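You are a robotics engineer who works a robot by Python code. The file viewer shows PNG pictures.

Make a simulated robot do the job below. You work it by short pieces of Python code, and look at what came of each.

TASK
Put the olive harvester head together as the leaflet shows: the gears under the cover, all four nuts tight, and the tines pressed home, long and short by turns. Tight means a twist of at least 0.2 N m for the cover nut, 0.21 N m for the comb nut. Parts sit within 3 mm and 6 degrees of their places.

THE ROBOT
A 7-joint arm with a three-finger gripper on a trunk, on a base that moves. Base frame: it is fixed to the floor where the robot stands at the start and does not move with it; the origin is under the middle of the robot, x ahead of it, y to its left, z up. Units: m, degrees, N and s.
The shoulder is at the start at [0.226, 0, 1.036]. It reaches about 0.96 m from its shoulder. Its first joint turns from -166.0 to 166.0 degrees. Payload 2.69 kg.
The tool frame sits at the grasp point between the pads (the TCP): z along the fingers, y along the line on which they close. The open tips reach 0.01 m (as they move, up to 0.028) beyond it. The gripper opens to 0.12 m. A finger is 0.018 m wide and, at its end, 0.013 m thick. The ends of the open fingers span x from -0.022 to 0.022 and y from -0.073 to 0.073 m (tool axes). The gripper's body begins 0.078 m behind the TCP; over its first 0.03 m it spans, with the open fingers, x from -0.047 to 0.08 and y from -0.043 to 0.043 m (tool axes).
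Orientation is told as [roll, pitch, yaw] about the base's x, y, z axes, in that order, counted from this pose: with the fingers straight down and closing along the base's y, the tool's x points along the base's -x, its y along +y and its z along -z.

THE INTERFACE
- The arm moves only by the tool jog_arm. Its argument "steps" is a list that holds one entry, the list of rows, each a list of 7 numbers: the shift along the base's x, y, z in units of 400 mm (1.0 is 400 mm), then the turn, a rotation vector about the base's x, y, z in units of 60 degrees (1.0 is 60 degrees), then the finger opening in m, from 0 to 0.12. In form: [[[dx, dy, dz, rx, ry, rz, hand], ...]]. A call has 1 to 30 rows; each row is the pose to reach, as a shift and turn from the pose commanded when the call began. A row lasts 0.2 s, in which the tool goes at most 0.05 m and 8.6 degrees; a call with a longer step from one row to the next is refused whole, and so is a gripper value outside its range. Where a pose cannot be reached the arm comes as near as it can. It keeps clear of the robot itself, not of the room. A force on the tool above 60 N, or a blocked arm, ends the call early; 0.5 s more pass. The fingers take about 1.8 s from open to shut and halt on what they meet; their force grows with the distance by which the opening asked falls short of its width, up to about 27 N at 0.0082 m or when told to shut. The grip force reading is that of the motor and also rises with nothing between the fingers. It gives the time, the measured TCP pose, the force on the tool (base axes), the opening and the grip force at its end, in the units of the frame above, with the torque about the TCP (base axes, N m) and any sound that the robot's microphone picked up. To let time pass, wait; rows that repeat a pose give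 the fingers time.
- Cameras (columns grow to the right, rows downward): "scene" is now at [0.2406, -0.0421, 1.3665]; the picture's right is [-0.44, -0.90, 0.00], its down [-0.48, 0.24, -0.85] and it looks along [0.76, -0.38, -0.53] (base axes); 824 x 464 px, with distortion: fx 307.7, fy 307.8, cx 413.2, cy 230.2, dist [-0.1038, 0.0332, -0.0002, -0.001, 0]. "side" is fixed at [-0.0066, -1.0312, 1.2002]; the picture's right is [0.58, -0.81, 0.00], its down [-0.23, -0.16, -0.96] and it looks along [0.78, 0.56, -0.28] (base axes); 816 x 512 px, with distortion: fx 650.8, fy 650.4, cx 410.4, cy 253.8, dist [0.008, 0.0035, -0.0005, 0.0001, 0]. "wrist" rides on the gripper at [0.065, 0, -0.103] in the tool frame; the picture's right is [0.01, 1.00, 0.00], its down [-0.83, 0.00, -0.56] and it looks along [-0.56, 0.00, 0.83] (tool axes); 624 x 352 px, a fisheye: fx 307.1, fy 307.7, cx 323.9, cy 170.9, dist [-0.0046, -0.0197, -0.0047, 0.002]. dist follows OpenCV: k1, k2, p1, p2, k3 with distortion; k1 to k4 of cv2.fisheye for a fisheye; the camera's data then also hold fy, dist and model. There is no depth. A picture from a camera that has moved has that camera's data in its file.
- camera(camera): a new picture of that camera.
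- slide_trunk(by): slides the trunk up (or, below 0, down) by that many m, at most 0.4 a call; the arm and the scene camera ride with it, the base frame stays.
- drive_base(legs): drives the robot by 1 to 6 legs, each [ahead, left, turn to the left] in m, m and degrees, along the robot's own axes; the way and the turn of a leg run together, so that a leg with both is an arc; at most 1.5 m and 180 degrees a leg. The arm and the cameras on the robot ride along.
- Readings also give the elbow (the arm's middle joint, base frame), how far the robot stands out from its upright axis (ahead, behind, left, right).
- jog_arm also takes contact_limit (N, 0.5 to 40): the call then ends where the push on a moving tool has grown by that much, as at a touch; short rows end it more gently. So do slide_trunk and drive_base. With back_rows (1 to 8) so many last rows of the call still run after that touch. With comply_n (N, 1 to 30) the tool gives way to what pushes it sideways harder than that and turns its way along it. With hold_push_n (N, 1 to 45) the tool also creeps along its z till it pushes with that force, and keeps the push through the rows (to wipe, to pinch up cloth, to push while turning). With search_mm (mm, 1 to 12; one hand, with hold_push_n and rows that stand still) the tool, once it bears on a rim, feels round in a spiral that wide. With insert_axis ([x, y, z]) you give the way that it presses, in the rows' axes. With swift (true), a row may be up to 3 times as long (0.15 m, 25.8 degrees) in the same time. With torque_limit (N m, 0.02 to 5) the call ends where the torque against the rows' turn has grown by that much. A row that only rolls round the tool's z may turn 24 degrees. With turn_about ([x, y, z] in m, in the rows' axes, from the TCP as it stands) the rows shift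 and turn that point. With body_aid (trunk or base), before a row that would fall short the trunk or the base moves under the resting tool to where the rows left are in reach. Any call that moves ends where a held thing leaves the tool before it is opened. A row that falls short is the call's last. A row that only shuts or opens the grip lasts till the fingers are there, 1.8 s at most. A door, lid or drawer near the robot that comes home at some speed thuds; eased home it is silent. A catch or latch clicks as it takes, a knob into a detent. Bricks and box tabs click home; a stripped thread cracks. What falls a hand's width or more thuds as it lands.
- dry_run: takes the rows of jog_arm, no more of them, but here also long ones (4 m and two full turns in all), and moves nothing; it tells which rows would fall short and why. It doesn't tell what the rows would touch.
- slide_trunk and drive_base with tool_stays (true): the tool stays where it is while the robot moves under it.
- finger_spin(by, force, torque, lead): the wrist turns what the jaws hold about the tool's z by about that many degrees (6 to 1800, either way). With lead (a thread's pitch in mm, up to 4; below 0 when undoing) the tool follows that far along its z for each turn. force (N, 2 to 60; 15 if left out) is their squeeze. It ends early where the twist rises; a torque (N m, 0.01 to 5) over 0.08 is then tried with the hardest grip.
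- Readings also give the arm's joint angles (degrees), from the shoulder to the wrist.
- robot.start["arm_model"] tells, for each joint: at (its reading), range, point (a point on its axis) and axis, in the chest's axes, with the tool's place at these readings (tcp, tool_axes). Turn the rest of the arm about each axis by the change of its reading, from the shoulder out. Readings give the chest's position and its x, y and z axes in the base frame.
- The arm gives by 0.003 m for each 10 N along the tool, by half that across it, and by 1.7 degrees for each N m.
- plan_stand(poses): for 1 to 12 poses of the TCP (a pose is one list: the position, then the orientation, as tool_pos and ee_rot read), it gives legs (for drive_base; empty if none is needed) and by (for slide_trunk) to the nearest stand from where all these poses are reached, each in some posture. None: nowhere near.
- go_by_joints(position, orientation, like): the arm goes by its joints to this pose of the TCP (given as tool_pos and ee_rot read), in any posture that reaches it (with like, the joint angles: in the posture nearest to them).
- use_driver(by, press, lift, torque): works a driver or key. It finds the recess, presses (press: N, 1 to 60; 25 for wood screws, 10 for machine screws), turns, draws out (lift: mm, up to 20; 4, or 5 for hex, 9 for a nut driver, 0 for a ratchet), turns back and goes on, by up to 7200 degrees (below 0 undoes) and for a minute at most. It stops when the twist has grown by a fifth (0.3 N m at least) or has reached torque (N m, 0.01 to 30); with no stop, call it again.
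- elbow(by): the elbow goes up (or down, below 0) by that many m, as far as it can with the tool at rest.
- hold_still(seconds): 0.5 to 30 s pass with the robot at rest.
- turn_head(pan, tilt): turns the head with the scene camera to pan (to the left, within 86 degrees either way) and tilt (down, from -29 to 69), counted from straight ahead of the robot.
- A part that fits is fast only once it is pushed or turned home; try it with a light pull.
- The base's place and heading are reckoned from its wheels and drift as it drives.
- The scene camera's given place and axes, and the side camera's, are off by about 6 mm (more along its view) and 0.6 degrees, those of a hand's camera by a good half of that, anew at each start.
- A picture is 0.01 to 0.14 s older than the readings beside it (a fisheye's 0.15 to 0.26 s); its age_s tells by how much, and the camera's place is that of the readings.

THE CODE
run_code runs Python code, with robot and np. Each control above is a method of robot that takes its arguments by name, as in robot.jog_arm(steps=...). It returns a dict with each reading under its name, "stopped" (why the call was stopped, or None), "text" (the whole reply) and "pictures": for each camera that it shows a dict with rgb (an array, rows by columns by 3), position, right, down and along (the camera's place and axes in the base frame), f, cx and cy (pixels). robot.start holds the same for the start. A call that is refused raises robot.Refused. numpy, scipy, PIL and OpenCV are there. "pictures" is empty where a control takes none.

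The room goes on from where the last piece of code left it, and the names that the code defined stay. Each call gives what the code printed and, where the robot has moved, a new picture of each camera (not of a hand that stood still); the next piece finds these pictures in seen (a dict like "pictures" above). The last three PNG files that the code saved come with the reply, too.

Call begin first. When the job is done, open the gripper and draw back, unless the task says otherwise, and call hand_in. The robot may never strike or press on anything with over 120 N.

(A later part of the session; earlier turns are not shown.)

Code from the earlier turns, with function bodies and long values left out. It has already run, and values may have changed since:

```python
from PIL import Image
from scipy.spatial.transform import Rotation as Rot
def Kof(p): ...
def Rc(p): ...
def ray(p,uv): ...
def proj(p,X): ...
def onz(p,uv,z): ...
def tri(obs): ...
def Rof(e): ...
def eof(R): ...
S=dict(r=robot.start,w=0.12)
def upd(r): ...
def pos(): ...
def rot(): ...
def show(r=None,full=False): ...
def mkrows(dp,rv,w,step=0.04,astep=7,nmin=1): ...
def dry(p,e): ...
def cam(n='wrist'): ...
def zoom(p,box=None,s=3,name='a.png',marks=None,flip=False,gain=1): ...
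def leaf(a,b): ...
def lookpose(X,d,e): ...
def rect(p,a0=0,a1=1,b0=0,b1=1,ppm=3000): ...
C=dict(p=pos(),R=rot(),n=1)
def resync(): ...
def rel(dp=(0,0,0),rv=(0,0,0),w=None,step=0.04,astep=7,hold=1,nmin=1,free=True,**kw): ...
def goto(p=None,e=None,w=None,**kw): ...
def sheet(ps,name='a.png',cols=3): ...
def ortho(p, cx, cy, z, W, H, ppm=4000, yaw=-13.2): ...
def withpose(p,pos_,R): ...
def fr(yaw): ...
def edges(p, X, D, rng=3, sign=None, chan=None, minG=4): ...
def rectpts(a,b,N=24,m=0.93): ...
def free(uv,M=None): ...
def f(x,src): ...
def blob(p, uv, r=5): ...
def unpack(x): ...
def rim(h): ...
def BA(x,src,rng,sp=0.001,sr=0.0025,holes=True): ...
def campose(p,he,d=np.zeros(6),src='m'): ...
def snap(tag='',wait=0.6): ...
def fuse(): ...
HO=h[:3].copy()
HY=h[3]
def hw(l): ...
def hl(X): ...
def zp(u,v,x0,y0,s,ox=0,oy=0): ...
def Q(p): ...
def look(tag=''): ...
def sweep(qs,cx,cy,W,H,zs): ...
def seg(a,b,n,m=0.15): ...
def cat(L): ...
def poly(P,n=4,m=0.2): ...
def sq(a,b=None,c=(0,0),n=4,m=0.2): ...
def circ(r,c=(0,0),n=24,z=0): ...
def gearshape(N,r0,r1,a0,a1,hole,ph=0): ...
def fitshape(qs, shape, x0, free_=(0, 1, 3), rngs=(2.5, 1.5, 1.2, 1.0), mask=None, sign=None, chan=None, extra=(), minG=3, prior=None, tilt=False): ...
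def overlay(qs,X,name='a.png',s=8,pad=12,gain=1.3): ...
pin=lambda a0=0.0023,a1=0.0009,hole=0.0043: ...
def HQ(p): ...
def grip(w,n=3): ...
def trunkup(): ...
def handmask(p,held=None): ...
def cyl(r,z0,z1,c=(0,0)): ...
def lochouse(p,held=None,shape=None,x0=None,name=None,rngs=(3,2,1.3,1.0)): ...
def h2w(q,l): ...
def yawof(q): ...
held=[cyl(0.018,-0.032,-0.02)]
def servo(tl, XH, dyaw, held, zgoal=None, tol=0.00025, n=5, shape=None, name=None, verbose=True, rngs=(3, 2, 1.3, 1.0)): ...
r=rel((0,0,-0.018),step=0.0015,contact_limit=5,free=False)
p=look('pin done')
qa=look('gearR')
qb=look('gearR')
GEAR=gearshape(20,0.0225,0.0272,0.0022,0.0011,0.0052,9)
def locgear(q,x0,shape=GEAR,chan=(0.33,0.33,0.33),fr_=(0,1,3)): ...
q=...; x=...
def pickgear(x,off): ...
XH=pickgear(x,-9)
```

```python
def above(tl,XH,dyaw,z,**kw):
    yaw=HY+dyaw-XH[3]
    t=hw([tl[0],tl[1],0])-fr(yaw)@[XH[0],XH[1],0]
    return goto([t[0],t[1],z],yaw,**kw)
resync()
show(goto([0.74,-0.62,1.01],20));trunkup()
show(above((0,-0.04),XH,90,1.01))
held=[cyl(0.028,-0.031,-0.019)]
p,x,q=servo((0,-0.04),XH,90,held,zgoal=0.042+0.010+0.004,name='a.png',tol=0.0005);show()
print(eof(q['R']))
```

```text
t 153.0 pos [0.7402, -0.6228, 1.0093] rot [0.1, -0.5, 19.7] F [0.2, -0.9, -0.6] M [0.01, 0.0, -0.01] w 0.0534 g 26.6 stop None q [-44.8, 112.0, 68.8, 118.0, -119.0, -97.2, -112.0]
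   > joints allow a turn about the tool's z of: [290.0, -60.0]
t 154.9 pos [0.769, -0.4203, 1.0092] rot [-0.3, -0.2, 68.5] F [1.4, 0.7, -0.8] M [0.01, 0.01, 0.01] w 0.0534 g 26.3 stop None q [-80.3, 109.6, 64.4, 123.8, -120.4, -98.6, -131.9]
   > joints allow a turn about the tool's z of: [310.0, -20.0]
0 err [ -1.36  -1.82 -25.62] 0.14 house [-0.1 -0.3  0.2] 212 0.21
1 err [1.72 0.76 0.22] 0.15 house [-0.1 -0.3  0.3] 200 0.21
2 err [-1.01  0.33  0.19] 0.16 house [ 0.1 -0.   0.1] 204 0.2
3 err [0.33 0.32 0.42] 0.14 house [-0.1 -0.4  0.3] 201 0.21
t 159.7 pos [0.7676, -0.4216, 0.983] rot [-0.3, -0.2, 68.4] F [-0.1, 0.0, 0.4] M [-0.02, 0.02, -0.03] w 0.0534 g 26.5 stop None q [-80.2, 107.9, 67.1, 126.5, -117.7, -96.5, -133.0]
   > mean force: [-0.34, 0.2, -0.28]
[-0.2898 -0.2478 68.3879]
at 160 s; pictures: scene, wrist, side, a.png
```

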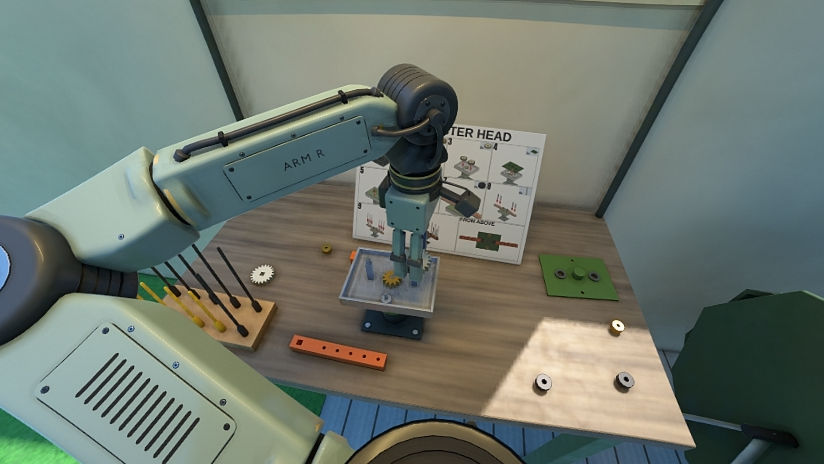

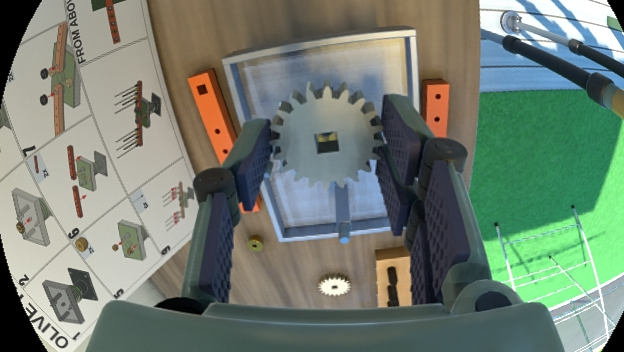

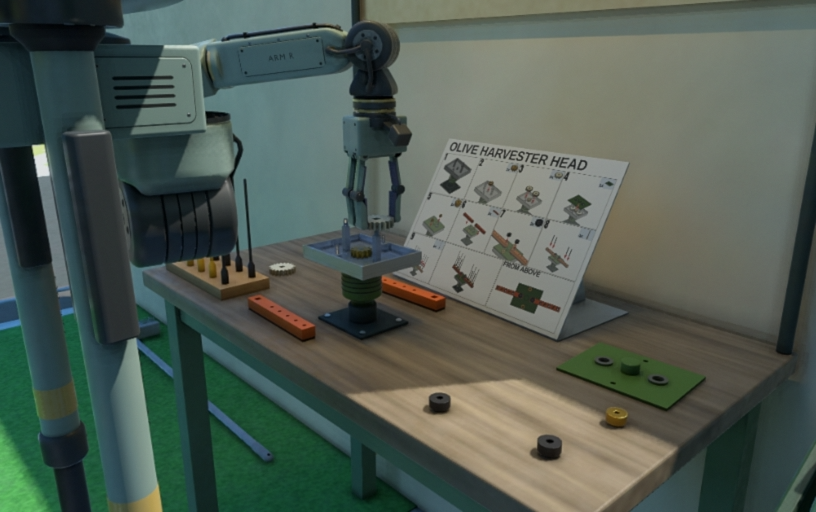

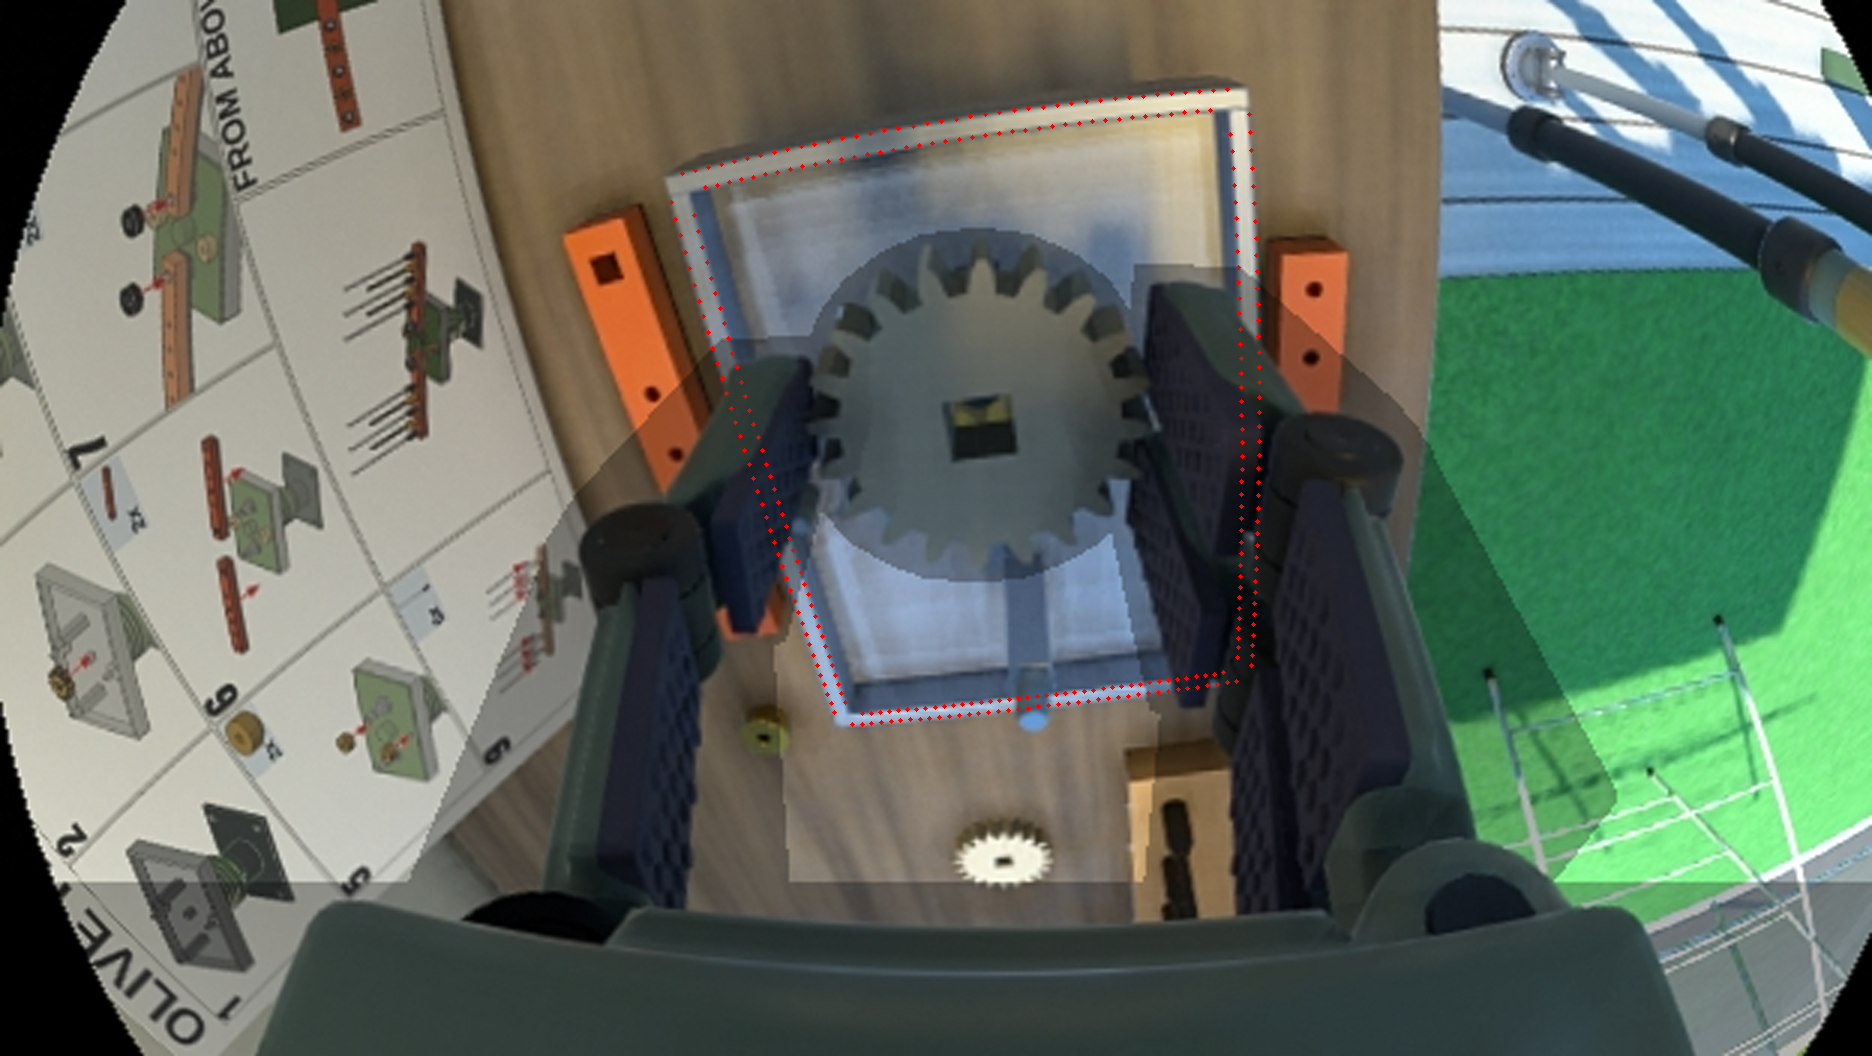

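```python
def servo(tl,XH,dyaw,held,zgoal=None,tol=0.0004,n=5,shape=None,name=None,verbose=True,rngs=(3,2,1.3,1.0)):
    for k in range(n):
        p=snap('servo');x,i,q=lochouse(p,held,shape,name=name,rngs=rngs)
        tg=x[:3]+fr(x[3])@np.array([tl[0],tl[1],0 if zgoal is None else zgoal])
        e=tg-h2w(q,XH[:3]); ey=0 if dyaw is None else (x[3]+dyaw-yawof(q)-XH[3]+180)%360-180
        if verbose: print(k,'err',(e*1000).round(2),round(ey,2),'house',((x[:3]-HO)*1000).round(1),i['n'],i['med'])
        if zgoal is None: e[2]=0
        if np.hypot(*e[:2])<tol and abs(ey)<0.35 and abs(e[2])<0.0015: break
        if k==n-1: break
        if abs(e[2])<0.0015: e[2]=0
        if np.hypot(*e[:2])<0.0025: e[:2]*=0.65
        rel(e,(0,0,ey*0.8 if abs(ey)>0.25 else 0),step=0.01)
    return p,x,q
def where(tl,XH,held,shape=None,name=None):
    p=snap('where');x,i,q=lochouse(p,held,shape,name=name)
    l=(h2w(q,XH[:3])-x[:3])@fr(x[3])-[tl[0],tl[1],0];print('held point from target (housing frame, mm)',(l*1000).round(2),'yaw',round(yawof(q)+XH[3]-x[3],2),i['n'],i['med']);return l
r=rel((0,0,-0.012),step=0.002,contact_limit=4,free=False);show(r)
if not r['stopped']:
    p,x,q=servo((0,-0.04),XH,90,held,n=4)
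    r=rel((0,0,-0.048),step=0.002,contact_limit=6,free=False);show(r)
where((0,-0.04),XH,held,name='a.png');show()
```

```text
t 161.3 pos [0.7672, -0.4211, 0.9707] rot [-0.3, -0.2, 68.4] F [-0.6, 0.1, -0.5] M [0.01, -0.03, -0.02] w 0.0534 g 26.2 stop None q [-80.3, 107.0, 68.4, 127.7, -116.4, -95.7, -133.4]
   > joints allow a turn about the tool's z of: [310.0, -30.0]
0 err [  1.42  -0.15 -43.65] 0.16 house [ 0.6 -0.3 -0.7] 200 0.23
1 err [  0.01   0.37 -43.63] 0.16 house [ 0.3 -1.4  0.3] 199 0.23
t 165.7 pos [0.7685, -0.4211, 0.9562] rot [-0.1, -0.4, 68.5] F [0.8, 3.3, -1.0] M [0.06, -0.03, 0.02] w 0.0534 g 27.1 stop stopped in row 10: the force on the tool changed by as much as was asked; the commanded pose now lies on the row's line, as far along as the tool got q [-80.3, 106.8, 70.6, 128.6, -114.7, -94.0, -133.6]
   > joints allow a turn about the tool's z of: [310.0, -40.0]
   > stopped in row 10: the force on the tool changed by as much as was asked; the commanded pose now lies on the row's line, as far along as the tool got
held point from target (housing frame, mm) [-0.07  0.01 28.22] yaw 89.9 197 0.22
t 166.3 pos [0.7682, -0.4211, 0.9564] rot [-0.2, -0.5, 68.5] F [2.9, 5.0, -1.8] M [0.07, -0.05, -0.04] w 0.0534 g 26.8 stop None q [-80.3, 106.8, 70.5, 128.7, -114.7, -94.0, -133.7]
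   > mean force: [2.01, 4.15, -1.36]
at 166 s; pictures: scene, wrist, side, a.png
```

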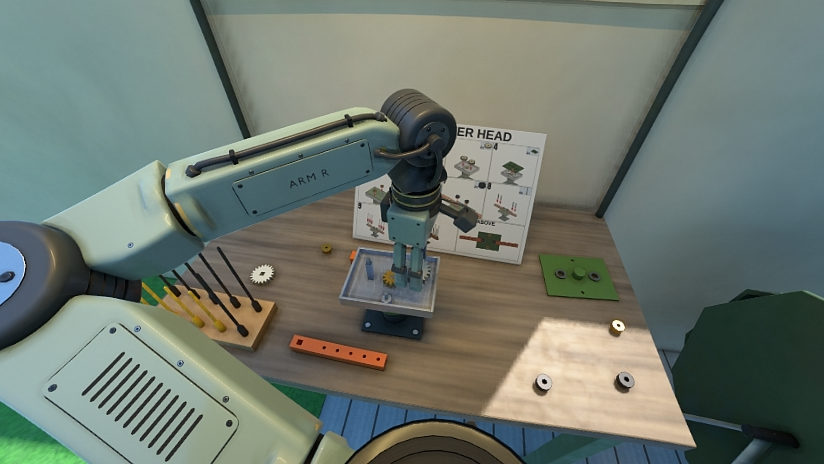

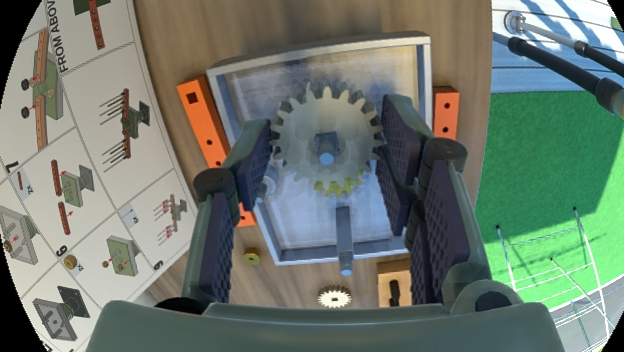

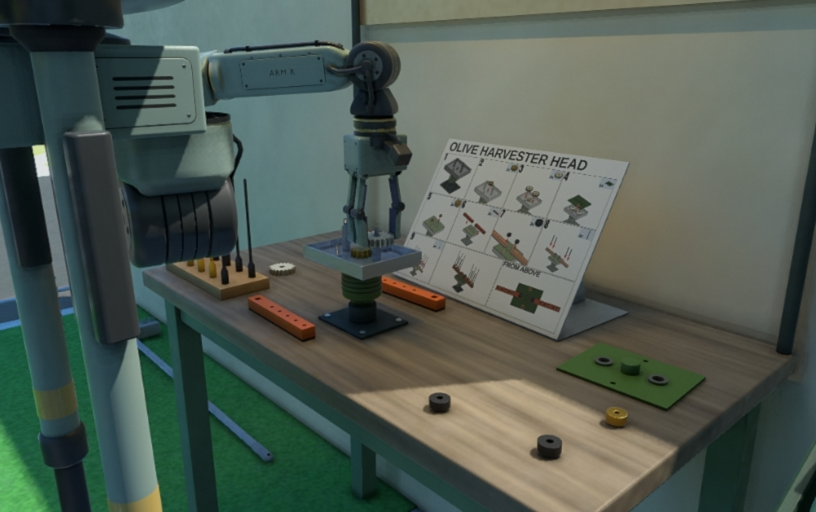

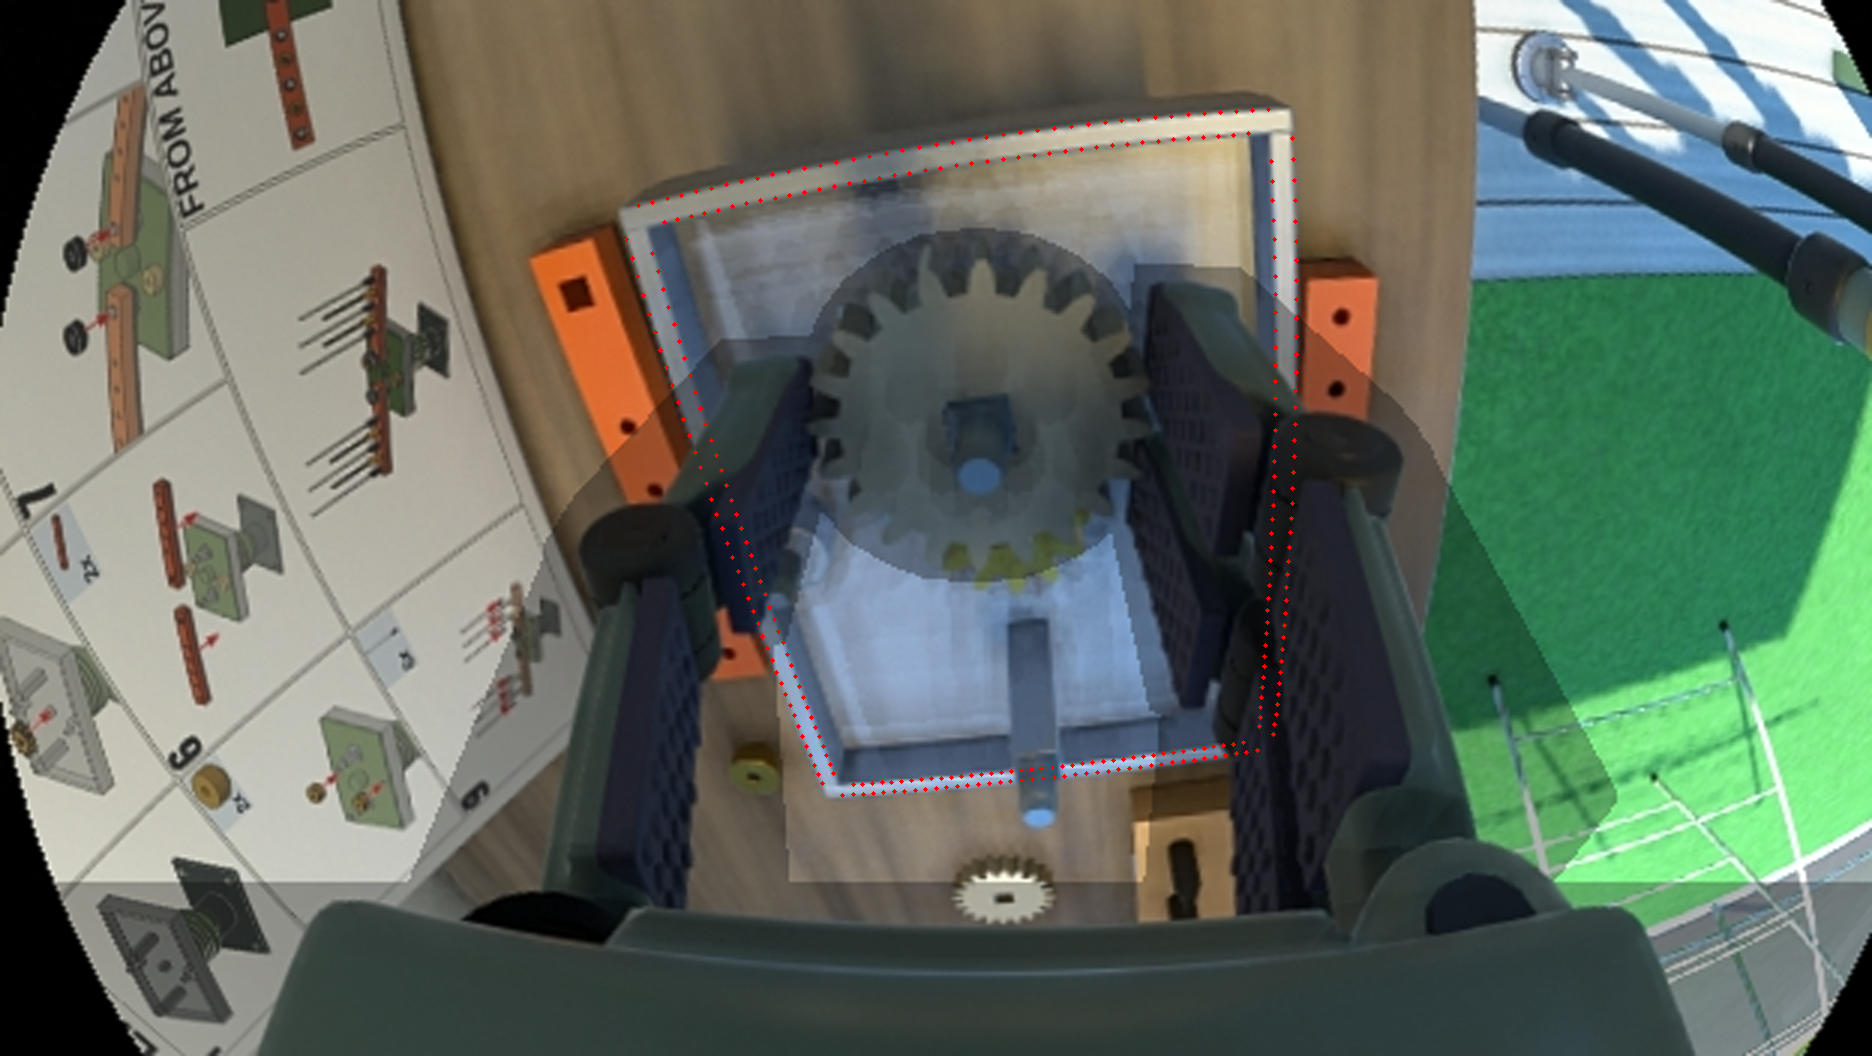

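```python
def rel(dp=(0,0,0),rv=(0,0,0),w=None,step=0.04,astep=7,hold=1,nmin=1,free=True,**kw):
    if w is None: w=S['w']
    S['w']=w; dp=np.array(dp,float); rv=np.array(rv,float)
    rows=mkrows(dp,rv,w,step,astep,nmin)
    if len(rows)+hold>30:
        k=int(np.ceil(len(rows)/(30-hold-1)))
        for i in range(k):
            r=rel(dp/k,rv/k,w,step,astep,hold if i==k-1 else 0,free=free,**kw)
            if r['stopped']: break
        return r
    rows+= [rows[-1]]*hold
    r=upd(robot.jog_arm(steps=[[[float(x) for x in row] for row in rows]],**kw))
    if any(k in kw for k in ('hold_push_n','comply_n')): resync(); return r
    if r['stopped']:
        if "row's line" in r['stopped'] and np.linalg.norm(dp)>1e-4 and np.linalg.norm(rv)<1e-6:
            u=dp/np.linalg.norm(dp); C['p']=C['p']+u*np.dot(pos()-C['p'],u)
        else: resync()
        return r
    C['p']=C['p']+dp; C['R']=Rot.from_rotvec(rv,degrees=True).as_matrix()@C['R']
    if free and hold>0: fuse()
    return r
def meanF(t=0.6):
    r=upd(robot.hold_still(seconds=t))
    return np.array(r.get('mean force',r['contact_force']))
def slide(depth,fz=4,st=0.004,lim=8,relief=0.00012,verbose=True,nmax=30):
    z0=pos()[2];F=meanF()
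    for k in range(nmax):
        lat=np.where(abs(F[:2])>0.7,F[:2],0)*relief
        if np.any(lat): rel([lat[0],lat[1],0],free=False,hold=0)
        r=rel((0,0,-st),step=0.001,contact_limit=lim,free=False);F=meanF()
        if verbose: print('z',pos()[2],'F',F,'M',S['r']['moment'],'stop' if r['stopped'] else '',[l for l in r['text'].split('\n') if 'sound' in l or 'click' in l])
        if F[2]>fz or z0-pos()[2]>depth: break
        if r['stopped'] and np.hypot(*F[:2])<2.5: break
    return F
print(S['r'].keys())
slide(0.034)
where((0,-0.04),XH,held,name='a.png');show()
```

```text
dict_keys(['stopped', 'text', 't', 'tool_pos', 'ee_rot', 'contact_force', 'mean force', 'moment', 'width', 'grasp_force', 'joint angles', 'elbow', 'trunk travel left (down, up)', 'robot x, y, heading', 'stands out', 'chest position', 'chest axes', 'head pan, tilt', 'pictures'])
z 0.9523 F [2.28 0.42 0.19] M [0.02, -0.04, 0.0]  []
z 0.9469 F [-0.42  0.7  -0.12] M [0.07, 0.0, 0.02]  []
z 0.945 F [0.12 2.88 0.75] M [0.08, -0.02, 0.01]  []
z 0.9416 F [ 2.35 -0.01  0.62] M [0.01, -0.03, 0.01]  []
z 0.9368 F [-0.39  0.22 -0.4 ] M [0.02, 0.01, 0.01]  []
z 0.9318 F [-1.29  0.04 -0.32] M [0.0, 0.07, 0.0]  []
z 0.9279 F [ 0.02  0.22 -0.44] M [0.04, 0.0, 0.0]  []
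z 0.9261 F [0.42 0.06 5.32] M [-0.05, 0.1, 0.01]  []
held point from target (housing frame, mm) [-0.23  0.62 -1.56] yaw 89.88 164 0.3
t 184.0 pos [0.767, -0.42, 0.9261] rot [-0.1, 0.1, 68.4] F [-0.6, 0.2, 5.4] M [-0.03, 0.15, 0.01] w 0.0534 g 26.9 stop None q [-80.3, 104.4, 74.4, 130.6, -110.9, -92.0, -134.1]
   > mean force: [0.47, 0.04, 4.98]
at 184 s; pictures: scene, wrist, side, a.png
```

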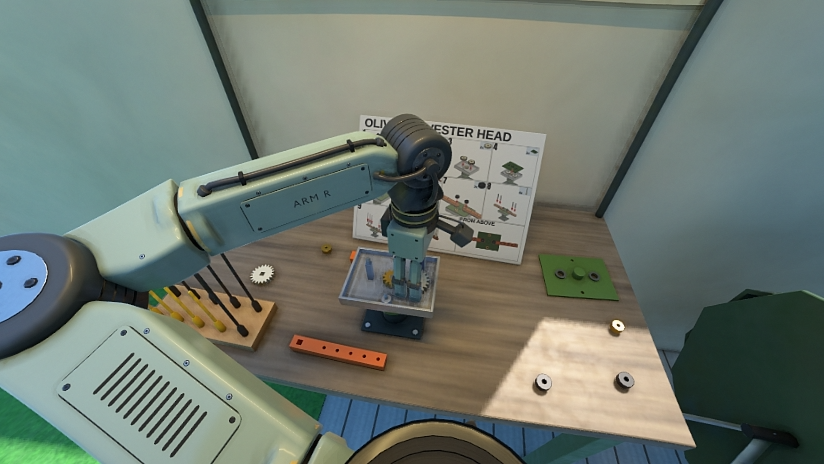

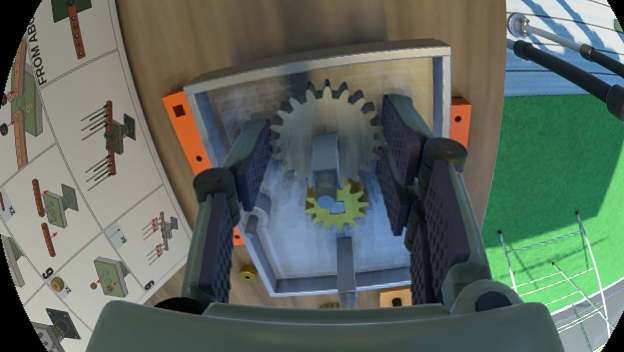

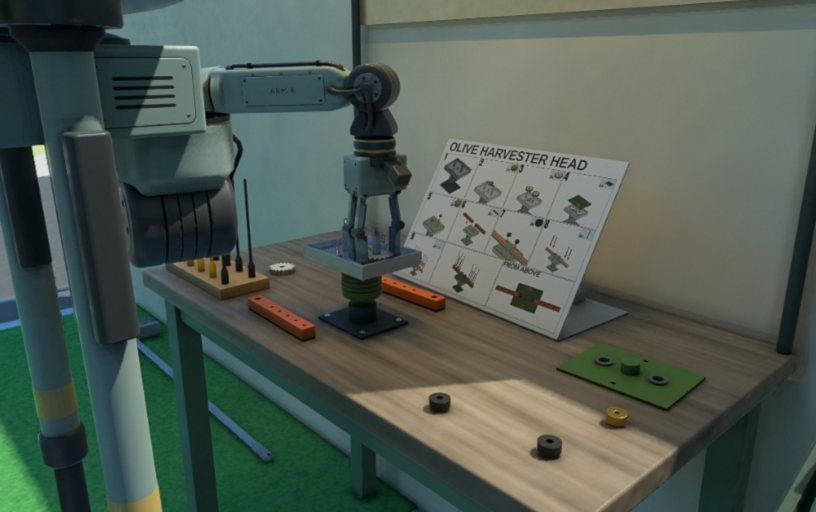

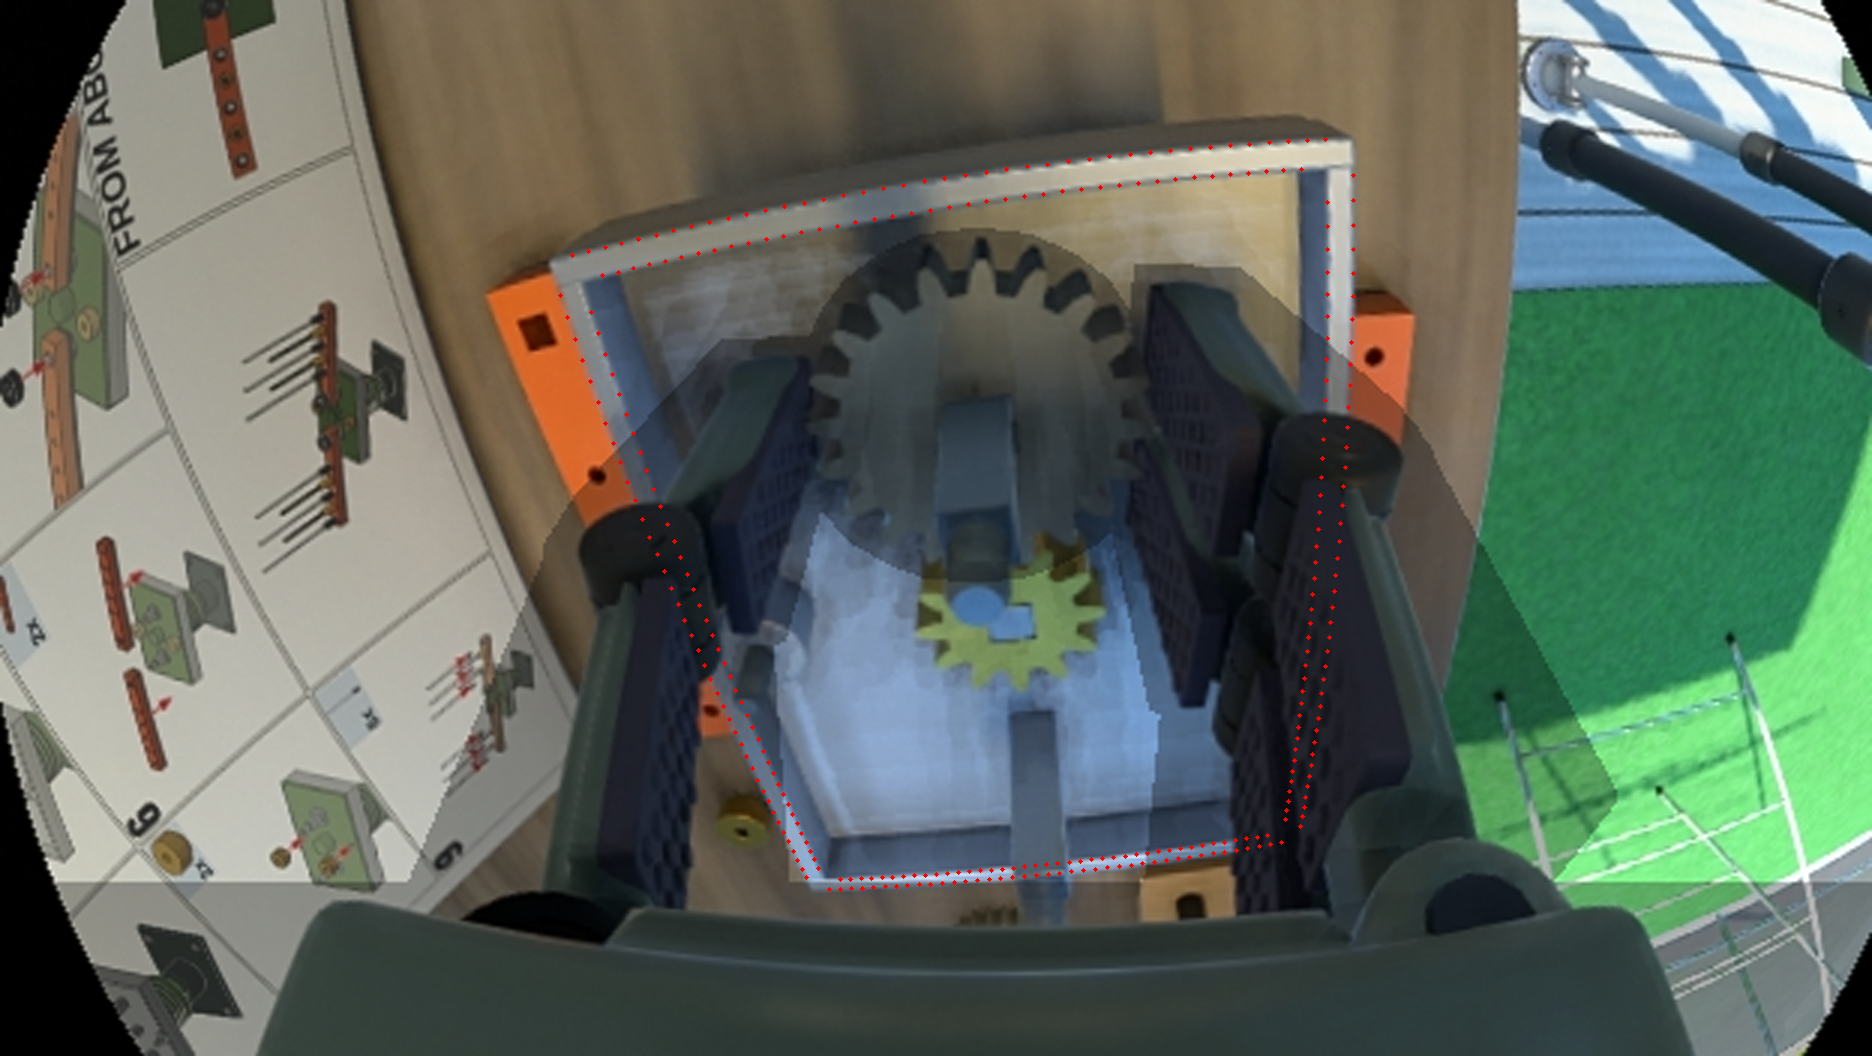

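```python
rel((0,0,0.001),free=False)
show(grip(0.061))
show(rel((0,0,0.085),step=0.015))
p=look('gearR done');zoom(p,(200,20,440,240),5,'b.png')
show(goto([0.80,-0.25,1.04],75,w=0.075));trunkup()
show(goto([0.82,-0.14,1.03],77)); print(S['r']['elbow'])
qa=look('left')
show(goto([0.88,-0.08,1.03],130)); print(S['r']['elbow'])
qb=look('left')
zoom(qa,None,3,'a.png');zoom(qb,None,3,'c.png')
```

```text
t 185.5 pos [0.7679, -0.4217, 0.9249] rot [-0.2, 0.0, 68.4] F [-0.7, 0.2, -0.4] M [-0.01, 0.01, 0.0] w 0.0614 g 0.0 stop None q [-80.3, 104.4, 74.4, 130.8, -110.7, -91.8, -134.4]
   > mean force: [0.8, -0.2, 0.64]
   > joints allow a turn about the tool's z of: [310.0, -40.0]
t 187.4 pos [0.7665, -0.4212, 1.0095] rot [-0.2, 0.0, 68.4] F [0.7, -0.6, -0.2] M [0.0, 0.01, 0.04] w 0.0614 g 0.0 stop None q [-80.1, 109.4, 64.1, 124.4, -120.5, -98.6, -132.6]
   > joints allow a turn about the tool's z of: [310.0, -10.0]
!! off by [-0.0047 -0.0032  0.0002] [-0.2378  0.271  -0.1005]
t 189.5 pos [0.7953, -0.2532, 1.0402] rot [0.2, 0.3, 74.9] F [-0.8, 0.2, -0.5] M [0.03, 0.02, 0.03] w 0.0751 g 0.0 stop None q [-95.9, 107.4, 64.9, 110.2, -116.3, -106.0, -110.2]
   > joints allow a turn about the tool's z of: [280.0, -20.0]
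t 190.7 pos [0.8239, -0.1391, 1.0307] rot [0.0, 0.0, 76.9] F [-0.8, 0.5, -0.3] M [-0.01, 0.0, -0.01] w 0.0751 g 0.1 stop None q [-98.5, 107.9, 71.5, 95.6, -110.3, -105.6, -93.0]
   > joints allow a turn about the tool's z of: [260.0, -30.0]
[0.4818, -0.0795, 1.1564]
!! off by [0.0047 0.0028 0.0004] [-0.   0.   0.2]
t 193.2 pos [0.8847, -0.0772, 1.0304] rot [0.0, 0.0, 130.2] F [-0.1, -0.5, 0.6] M [-0.01, 0.0, -0.03] w 0.0751 g 0.1 stop None q [-89.9, 112.1, 82.1, 75.4, -109.9, -102.6, -132.5]
   > joints allow a turn about the tool's z of: [300.0, 0.0]
[0.5346, -0.0985, 1.1745]
at 194 s; pictures: scene, wrist, side, b.png, a.png, c.png
```

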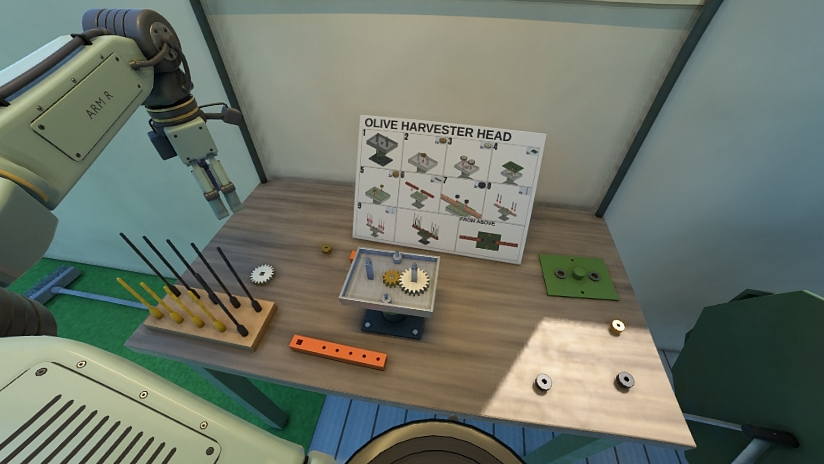

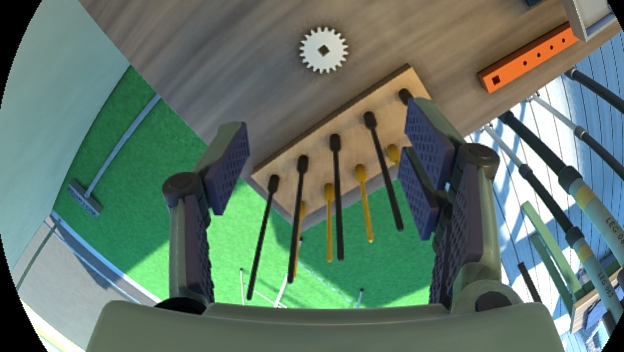

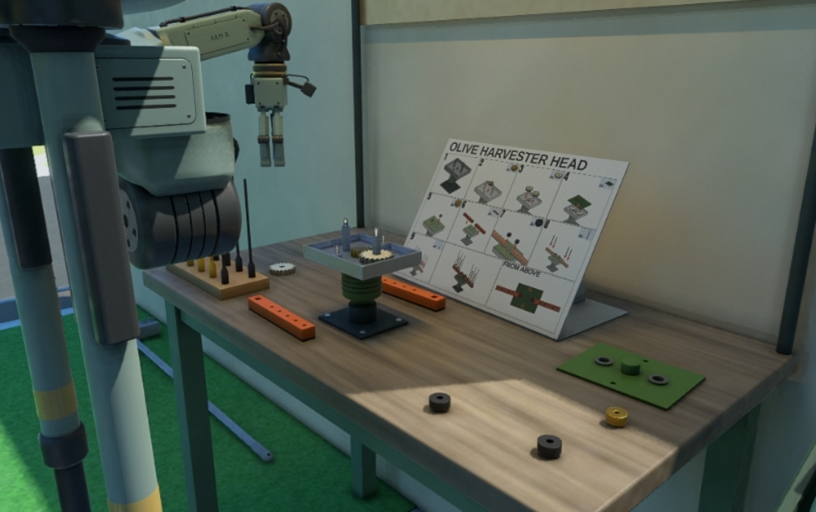

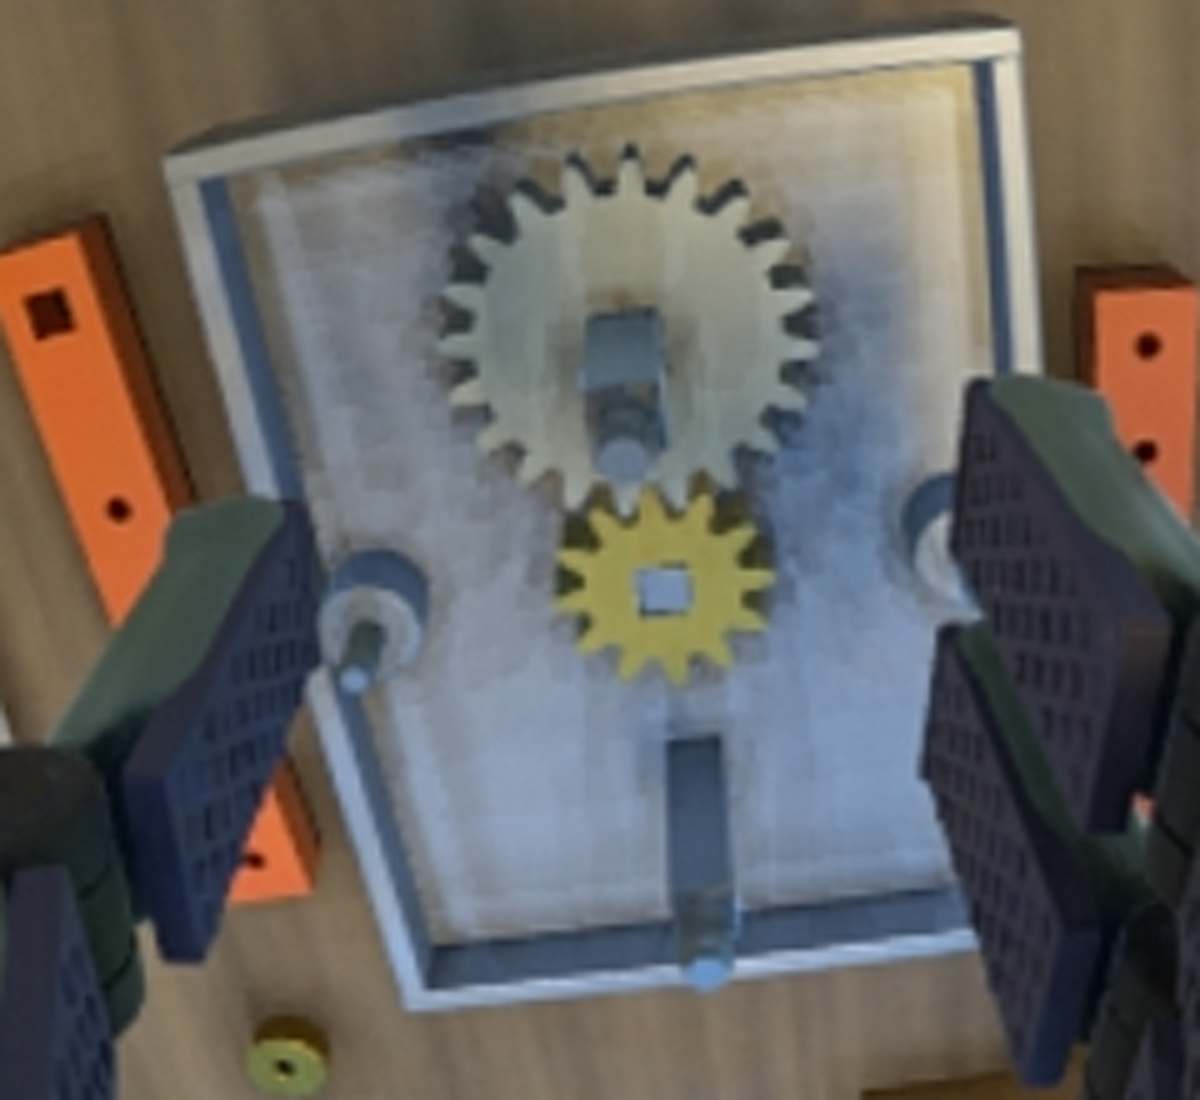

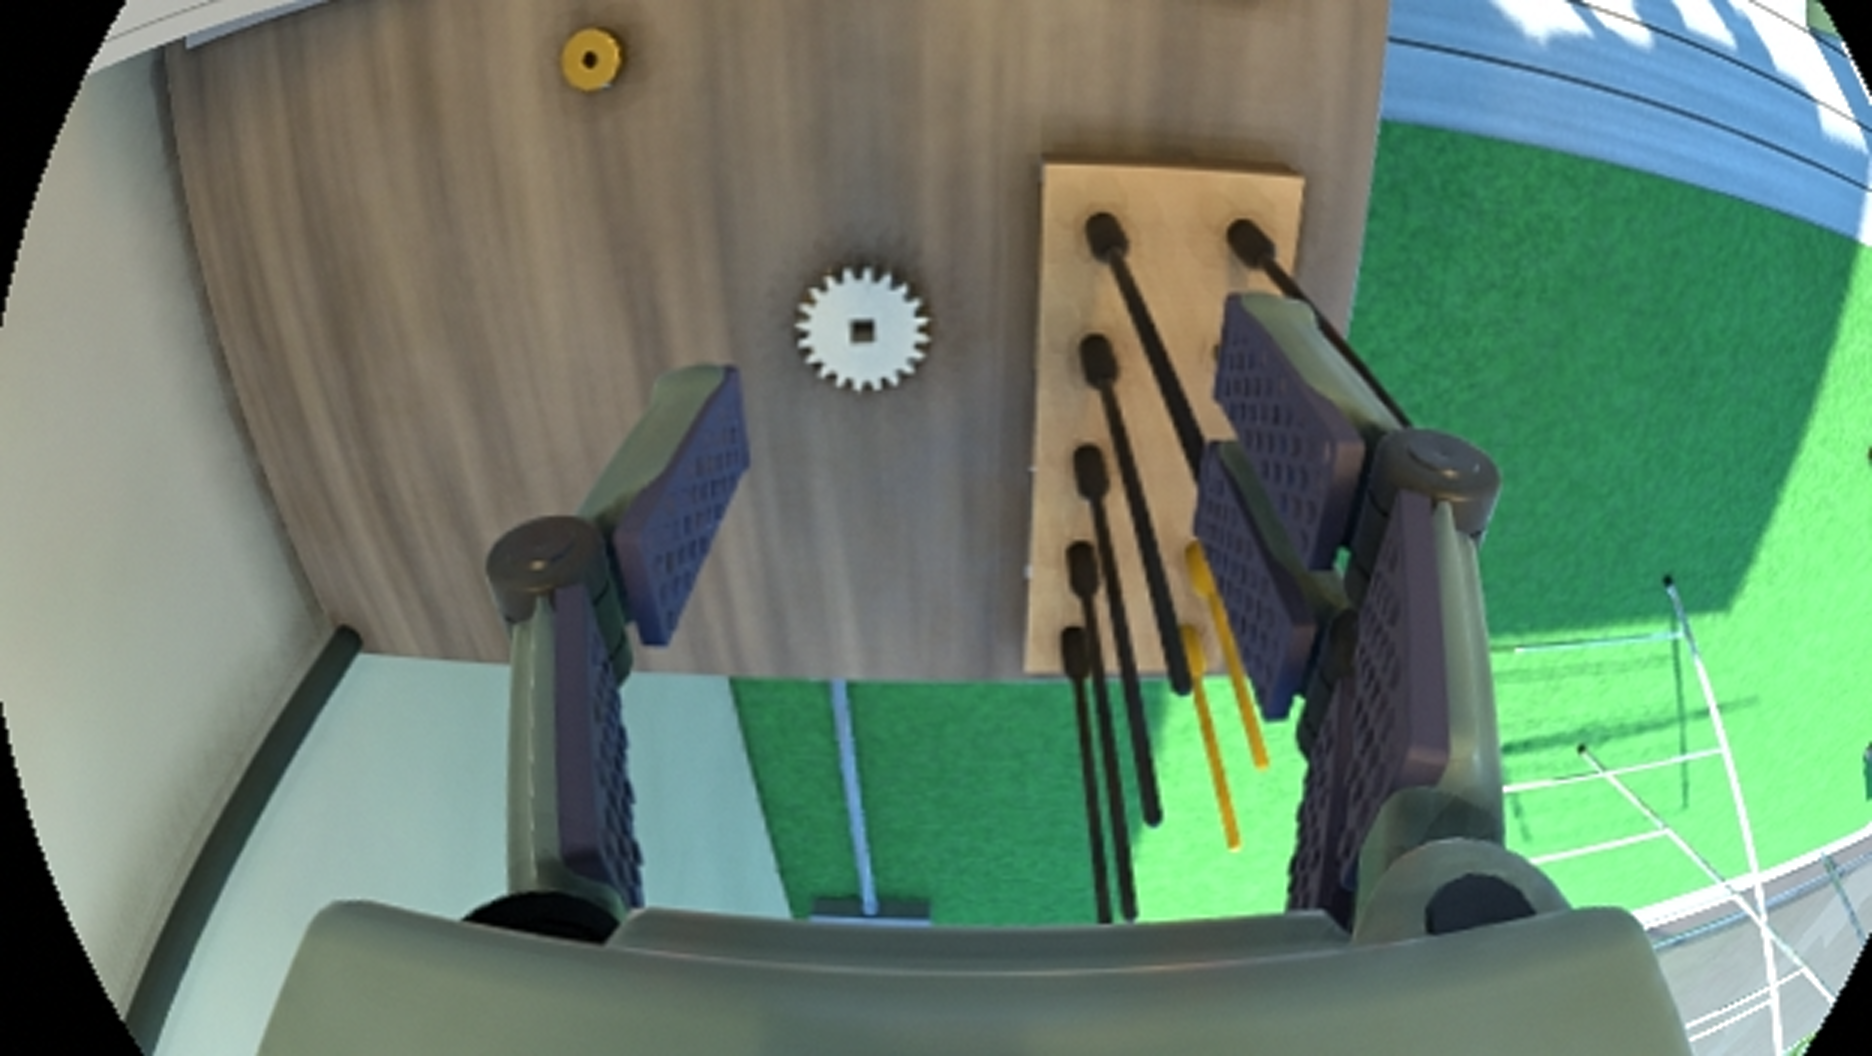

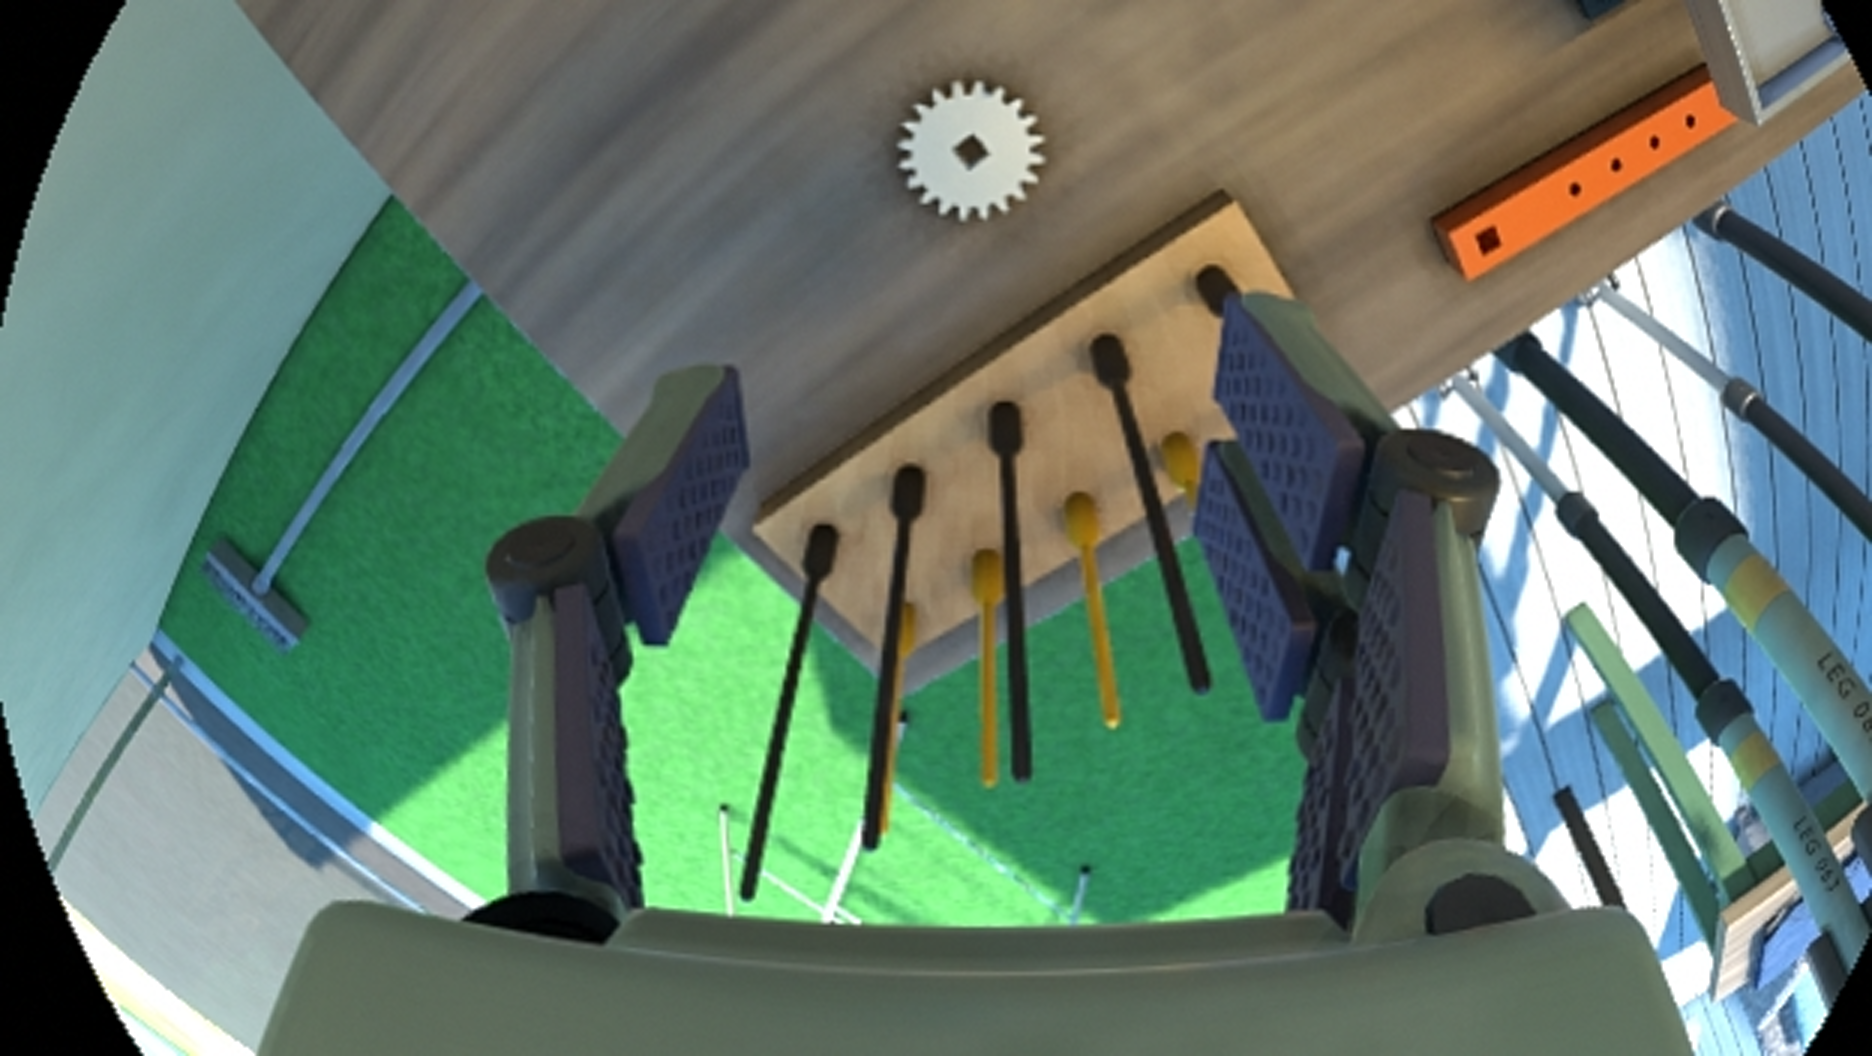

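```python
def fuse():
    d=pos()-C['p']
    if np.linalg.norm(d)>0.004:
        upd(robot.hold_still(seconds=0.6)); d=pos()-C['p']
    rv=Rot.from_matrix(rot()@C['R'].T).as_rotvec()
    if np.linalg.norm(d)>0.005 or np.linalg.norm(rv)>0.03:
        print('!! off by',d,np.degrees(rv)); resync()
z3=lambda u,v: zp(u,v,0,0,3)
print('t2',tri([(qa,z3(1153,820)),(qb,z3(1200,687))]));print('t3',tri([(qa,z3(1131,915)),(qb,z3(1021,775))]))
print('y',tri([(qa,z3(1262,765)),(qb,z3(989,783))]))
print('gear',tri([(qa,z3(862,330)),(qb,z3(970,151))]))
for uv in [(1181,688)]: print(onz(qa,z3(*uv),0.967))
for uv in [(872,845),(748,895)]: print(onz(qb,z3(*uv),0.967))
print('nut',onz(qa,z3(590,60),0.794))
g=onz(qb,z3(970,151),0.7905)
Image.fromarray(np.hstack([ortho(q,g[0],g[1],0.7905,0.08,0.08,8000,0)[0] for q in (qa,qb)])).save('a.png')
# arm model
AM=robot.start['arm_model']
def fk(qd,r=None):
    r=r or S['r'];T=np.eye(4);pts=[]
    for a,pt,q0,q1 in zip(AM['axis'],AM['point'],AM['at'],qd):
        pts.append((T@np.r_[pt,1])[:3])
        R=Rot.from_rotvec(np.array(a)*np.radians(q1-q0)).as_matrix();M=np.eye(4);M[:3,:3]=R;M[:3,3]=np.array(pt)-R@pt;T=T@M
    pts.append((T@np.r_[AM['tcp'],1])[:3])
    A=np.array(r['chest axes']).T
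    return np.array(pts)@A.T+r['chest position']
print(fk(S['r']['joint angles']))
```

```text
t2 (array([ 0.8117, -0.0594,  1.0207]), [array([ -9.8, -12.3]), array([ 0.8, 16.6])])
t3 (array([ 0.819 , -0.0165,  1.0172]), [array([-7. , -9.9]), array([ 0.5, 13.8])])
y (array([0.7635, 0.0574, 0.9312]), [array([0.1, 0.2]), array([ 0. , -0.3])])
gear (array([ 0.8862, -0.0759,  0.791 ]), [array([0.2, 0.2]), array([ 0. , -0.3])])
[ 0.7935 -0.028   0.967 ]
[0.7987 0.073  0.967 ]
[0.8119 0.1291 0.967 ]
nut [ 0.9585 -0.2153  0.794 ]
[[ 0.4235 -0.4124  1.136 ]
 [ 0.4235 -0.4124  1.036 ]
 [ 0.4461 -0.3149  1.0767]
 [ 0.5323 -0.0971  1.176 ]
 [ 0.6434 -0.0686  1.2127]
 [ 0.8822 -0.0785  1.2657]
 [ 0.8823 -0.0783  1.1957]
 [ 0.8827 -0.078   1.0303]]
at 194 s; pictures: a.png
```

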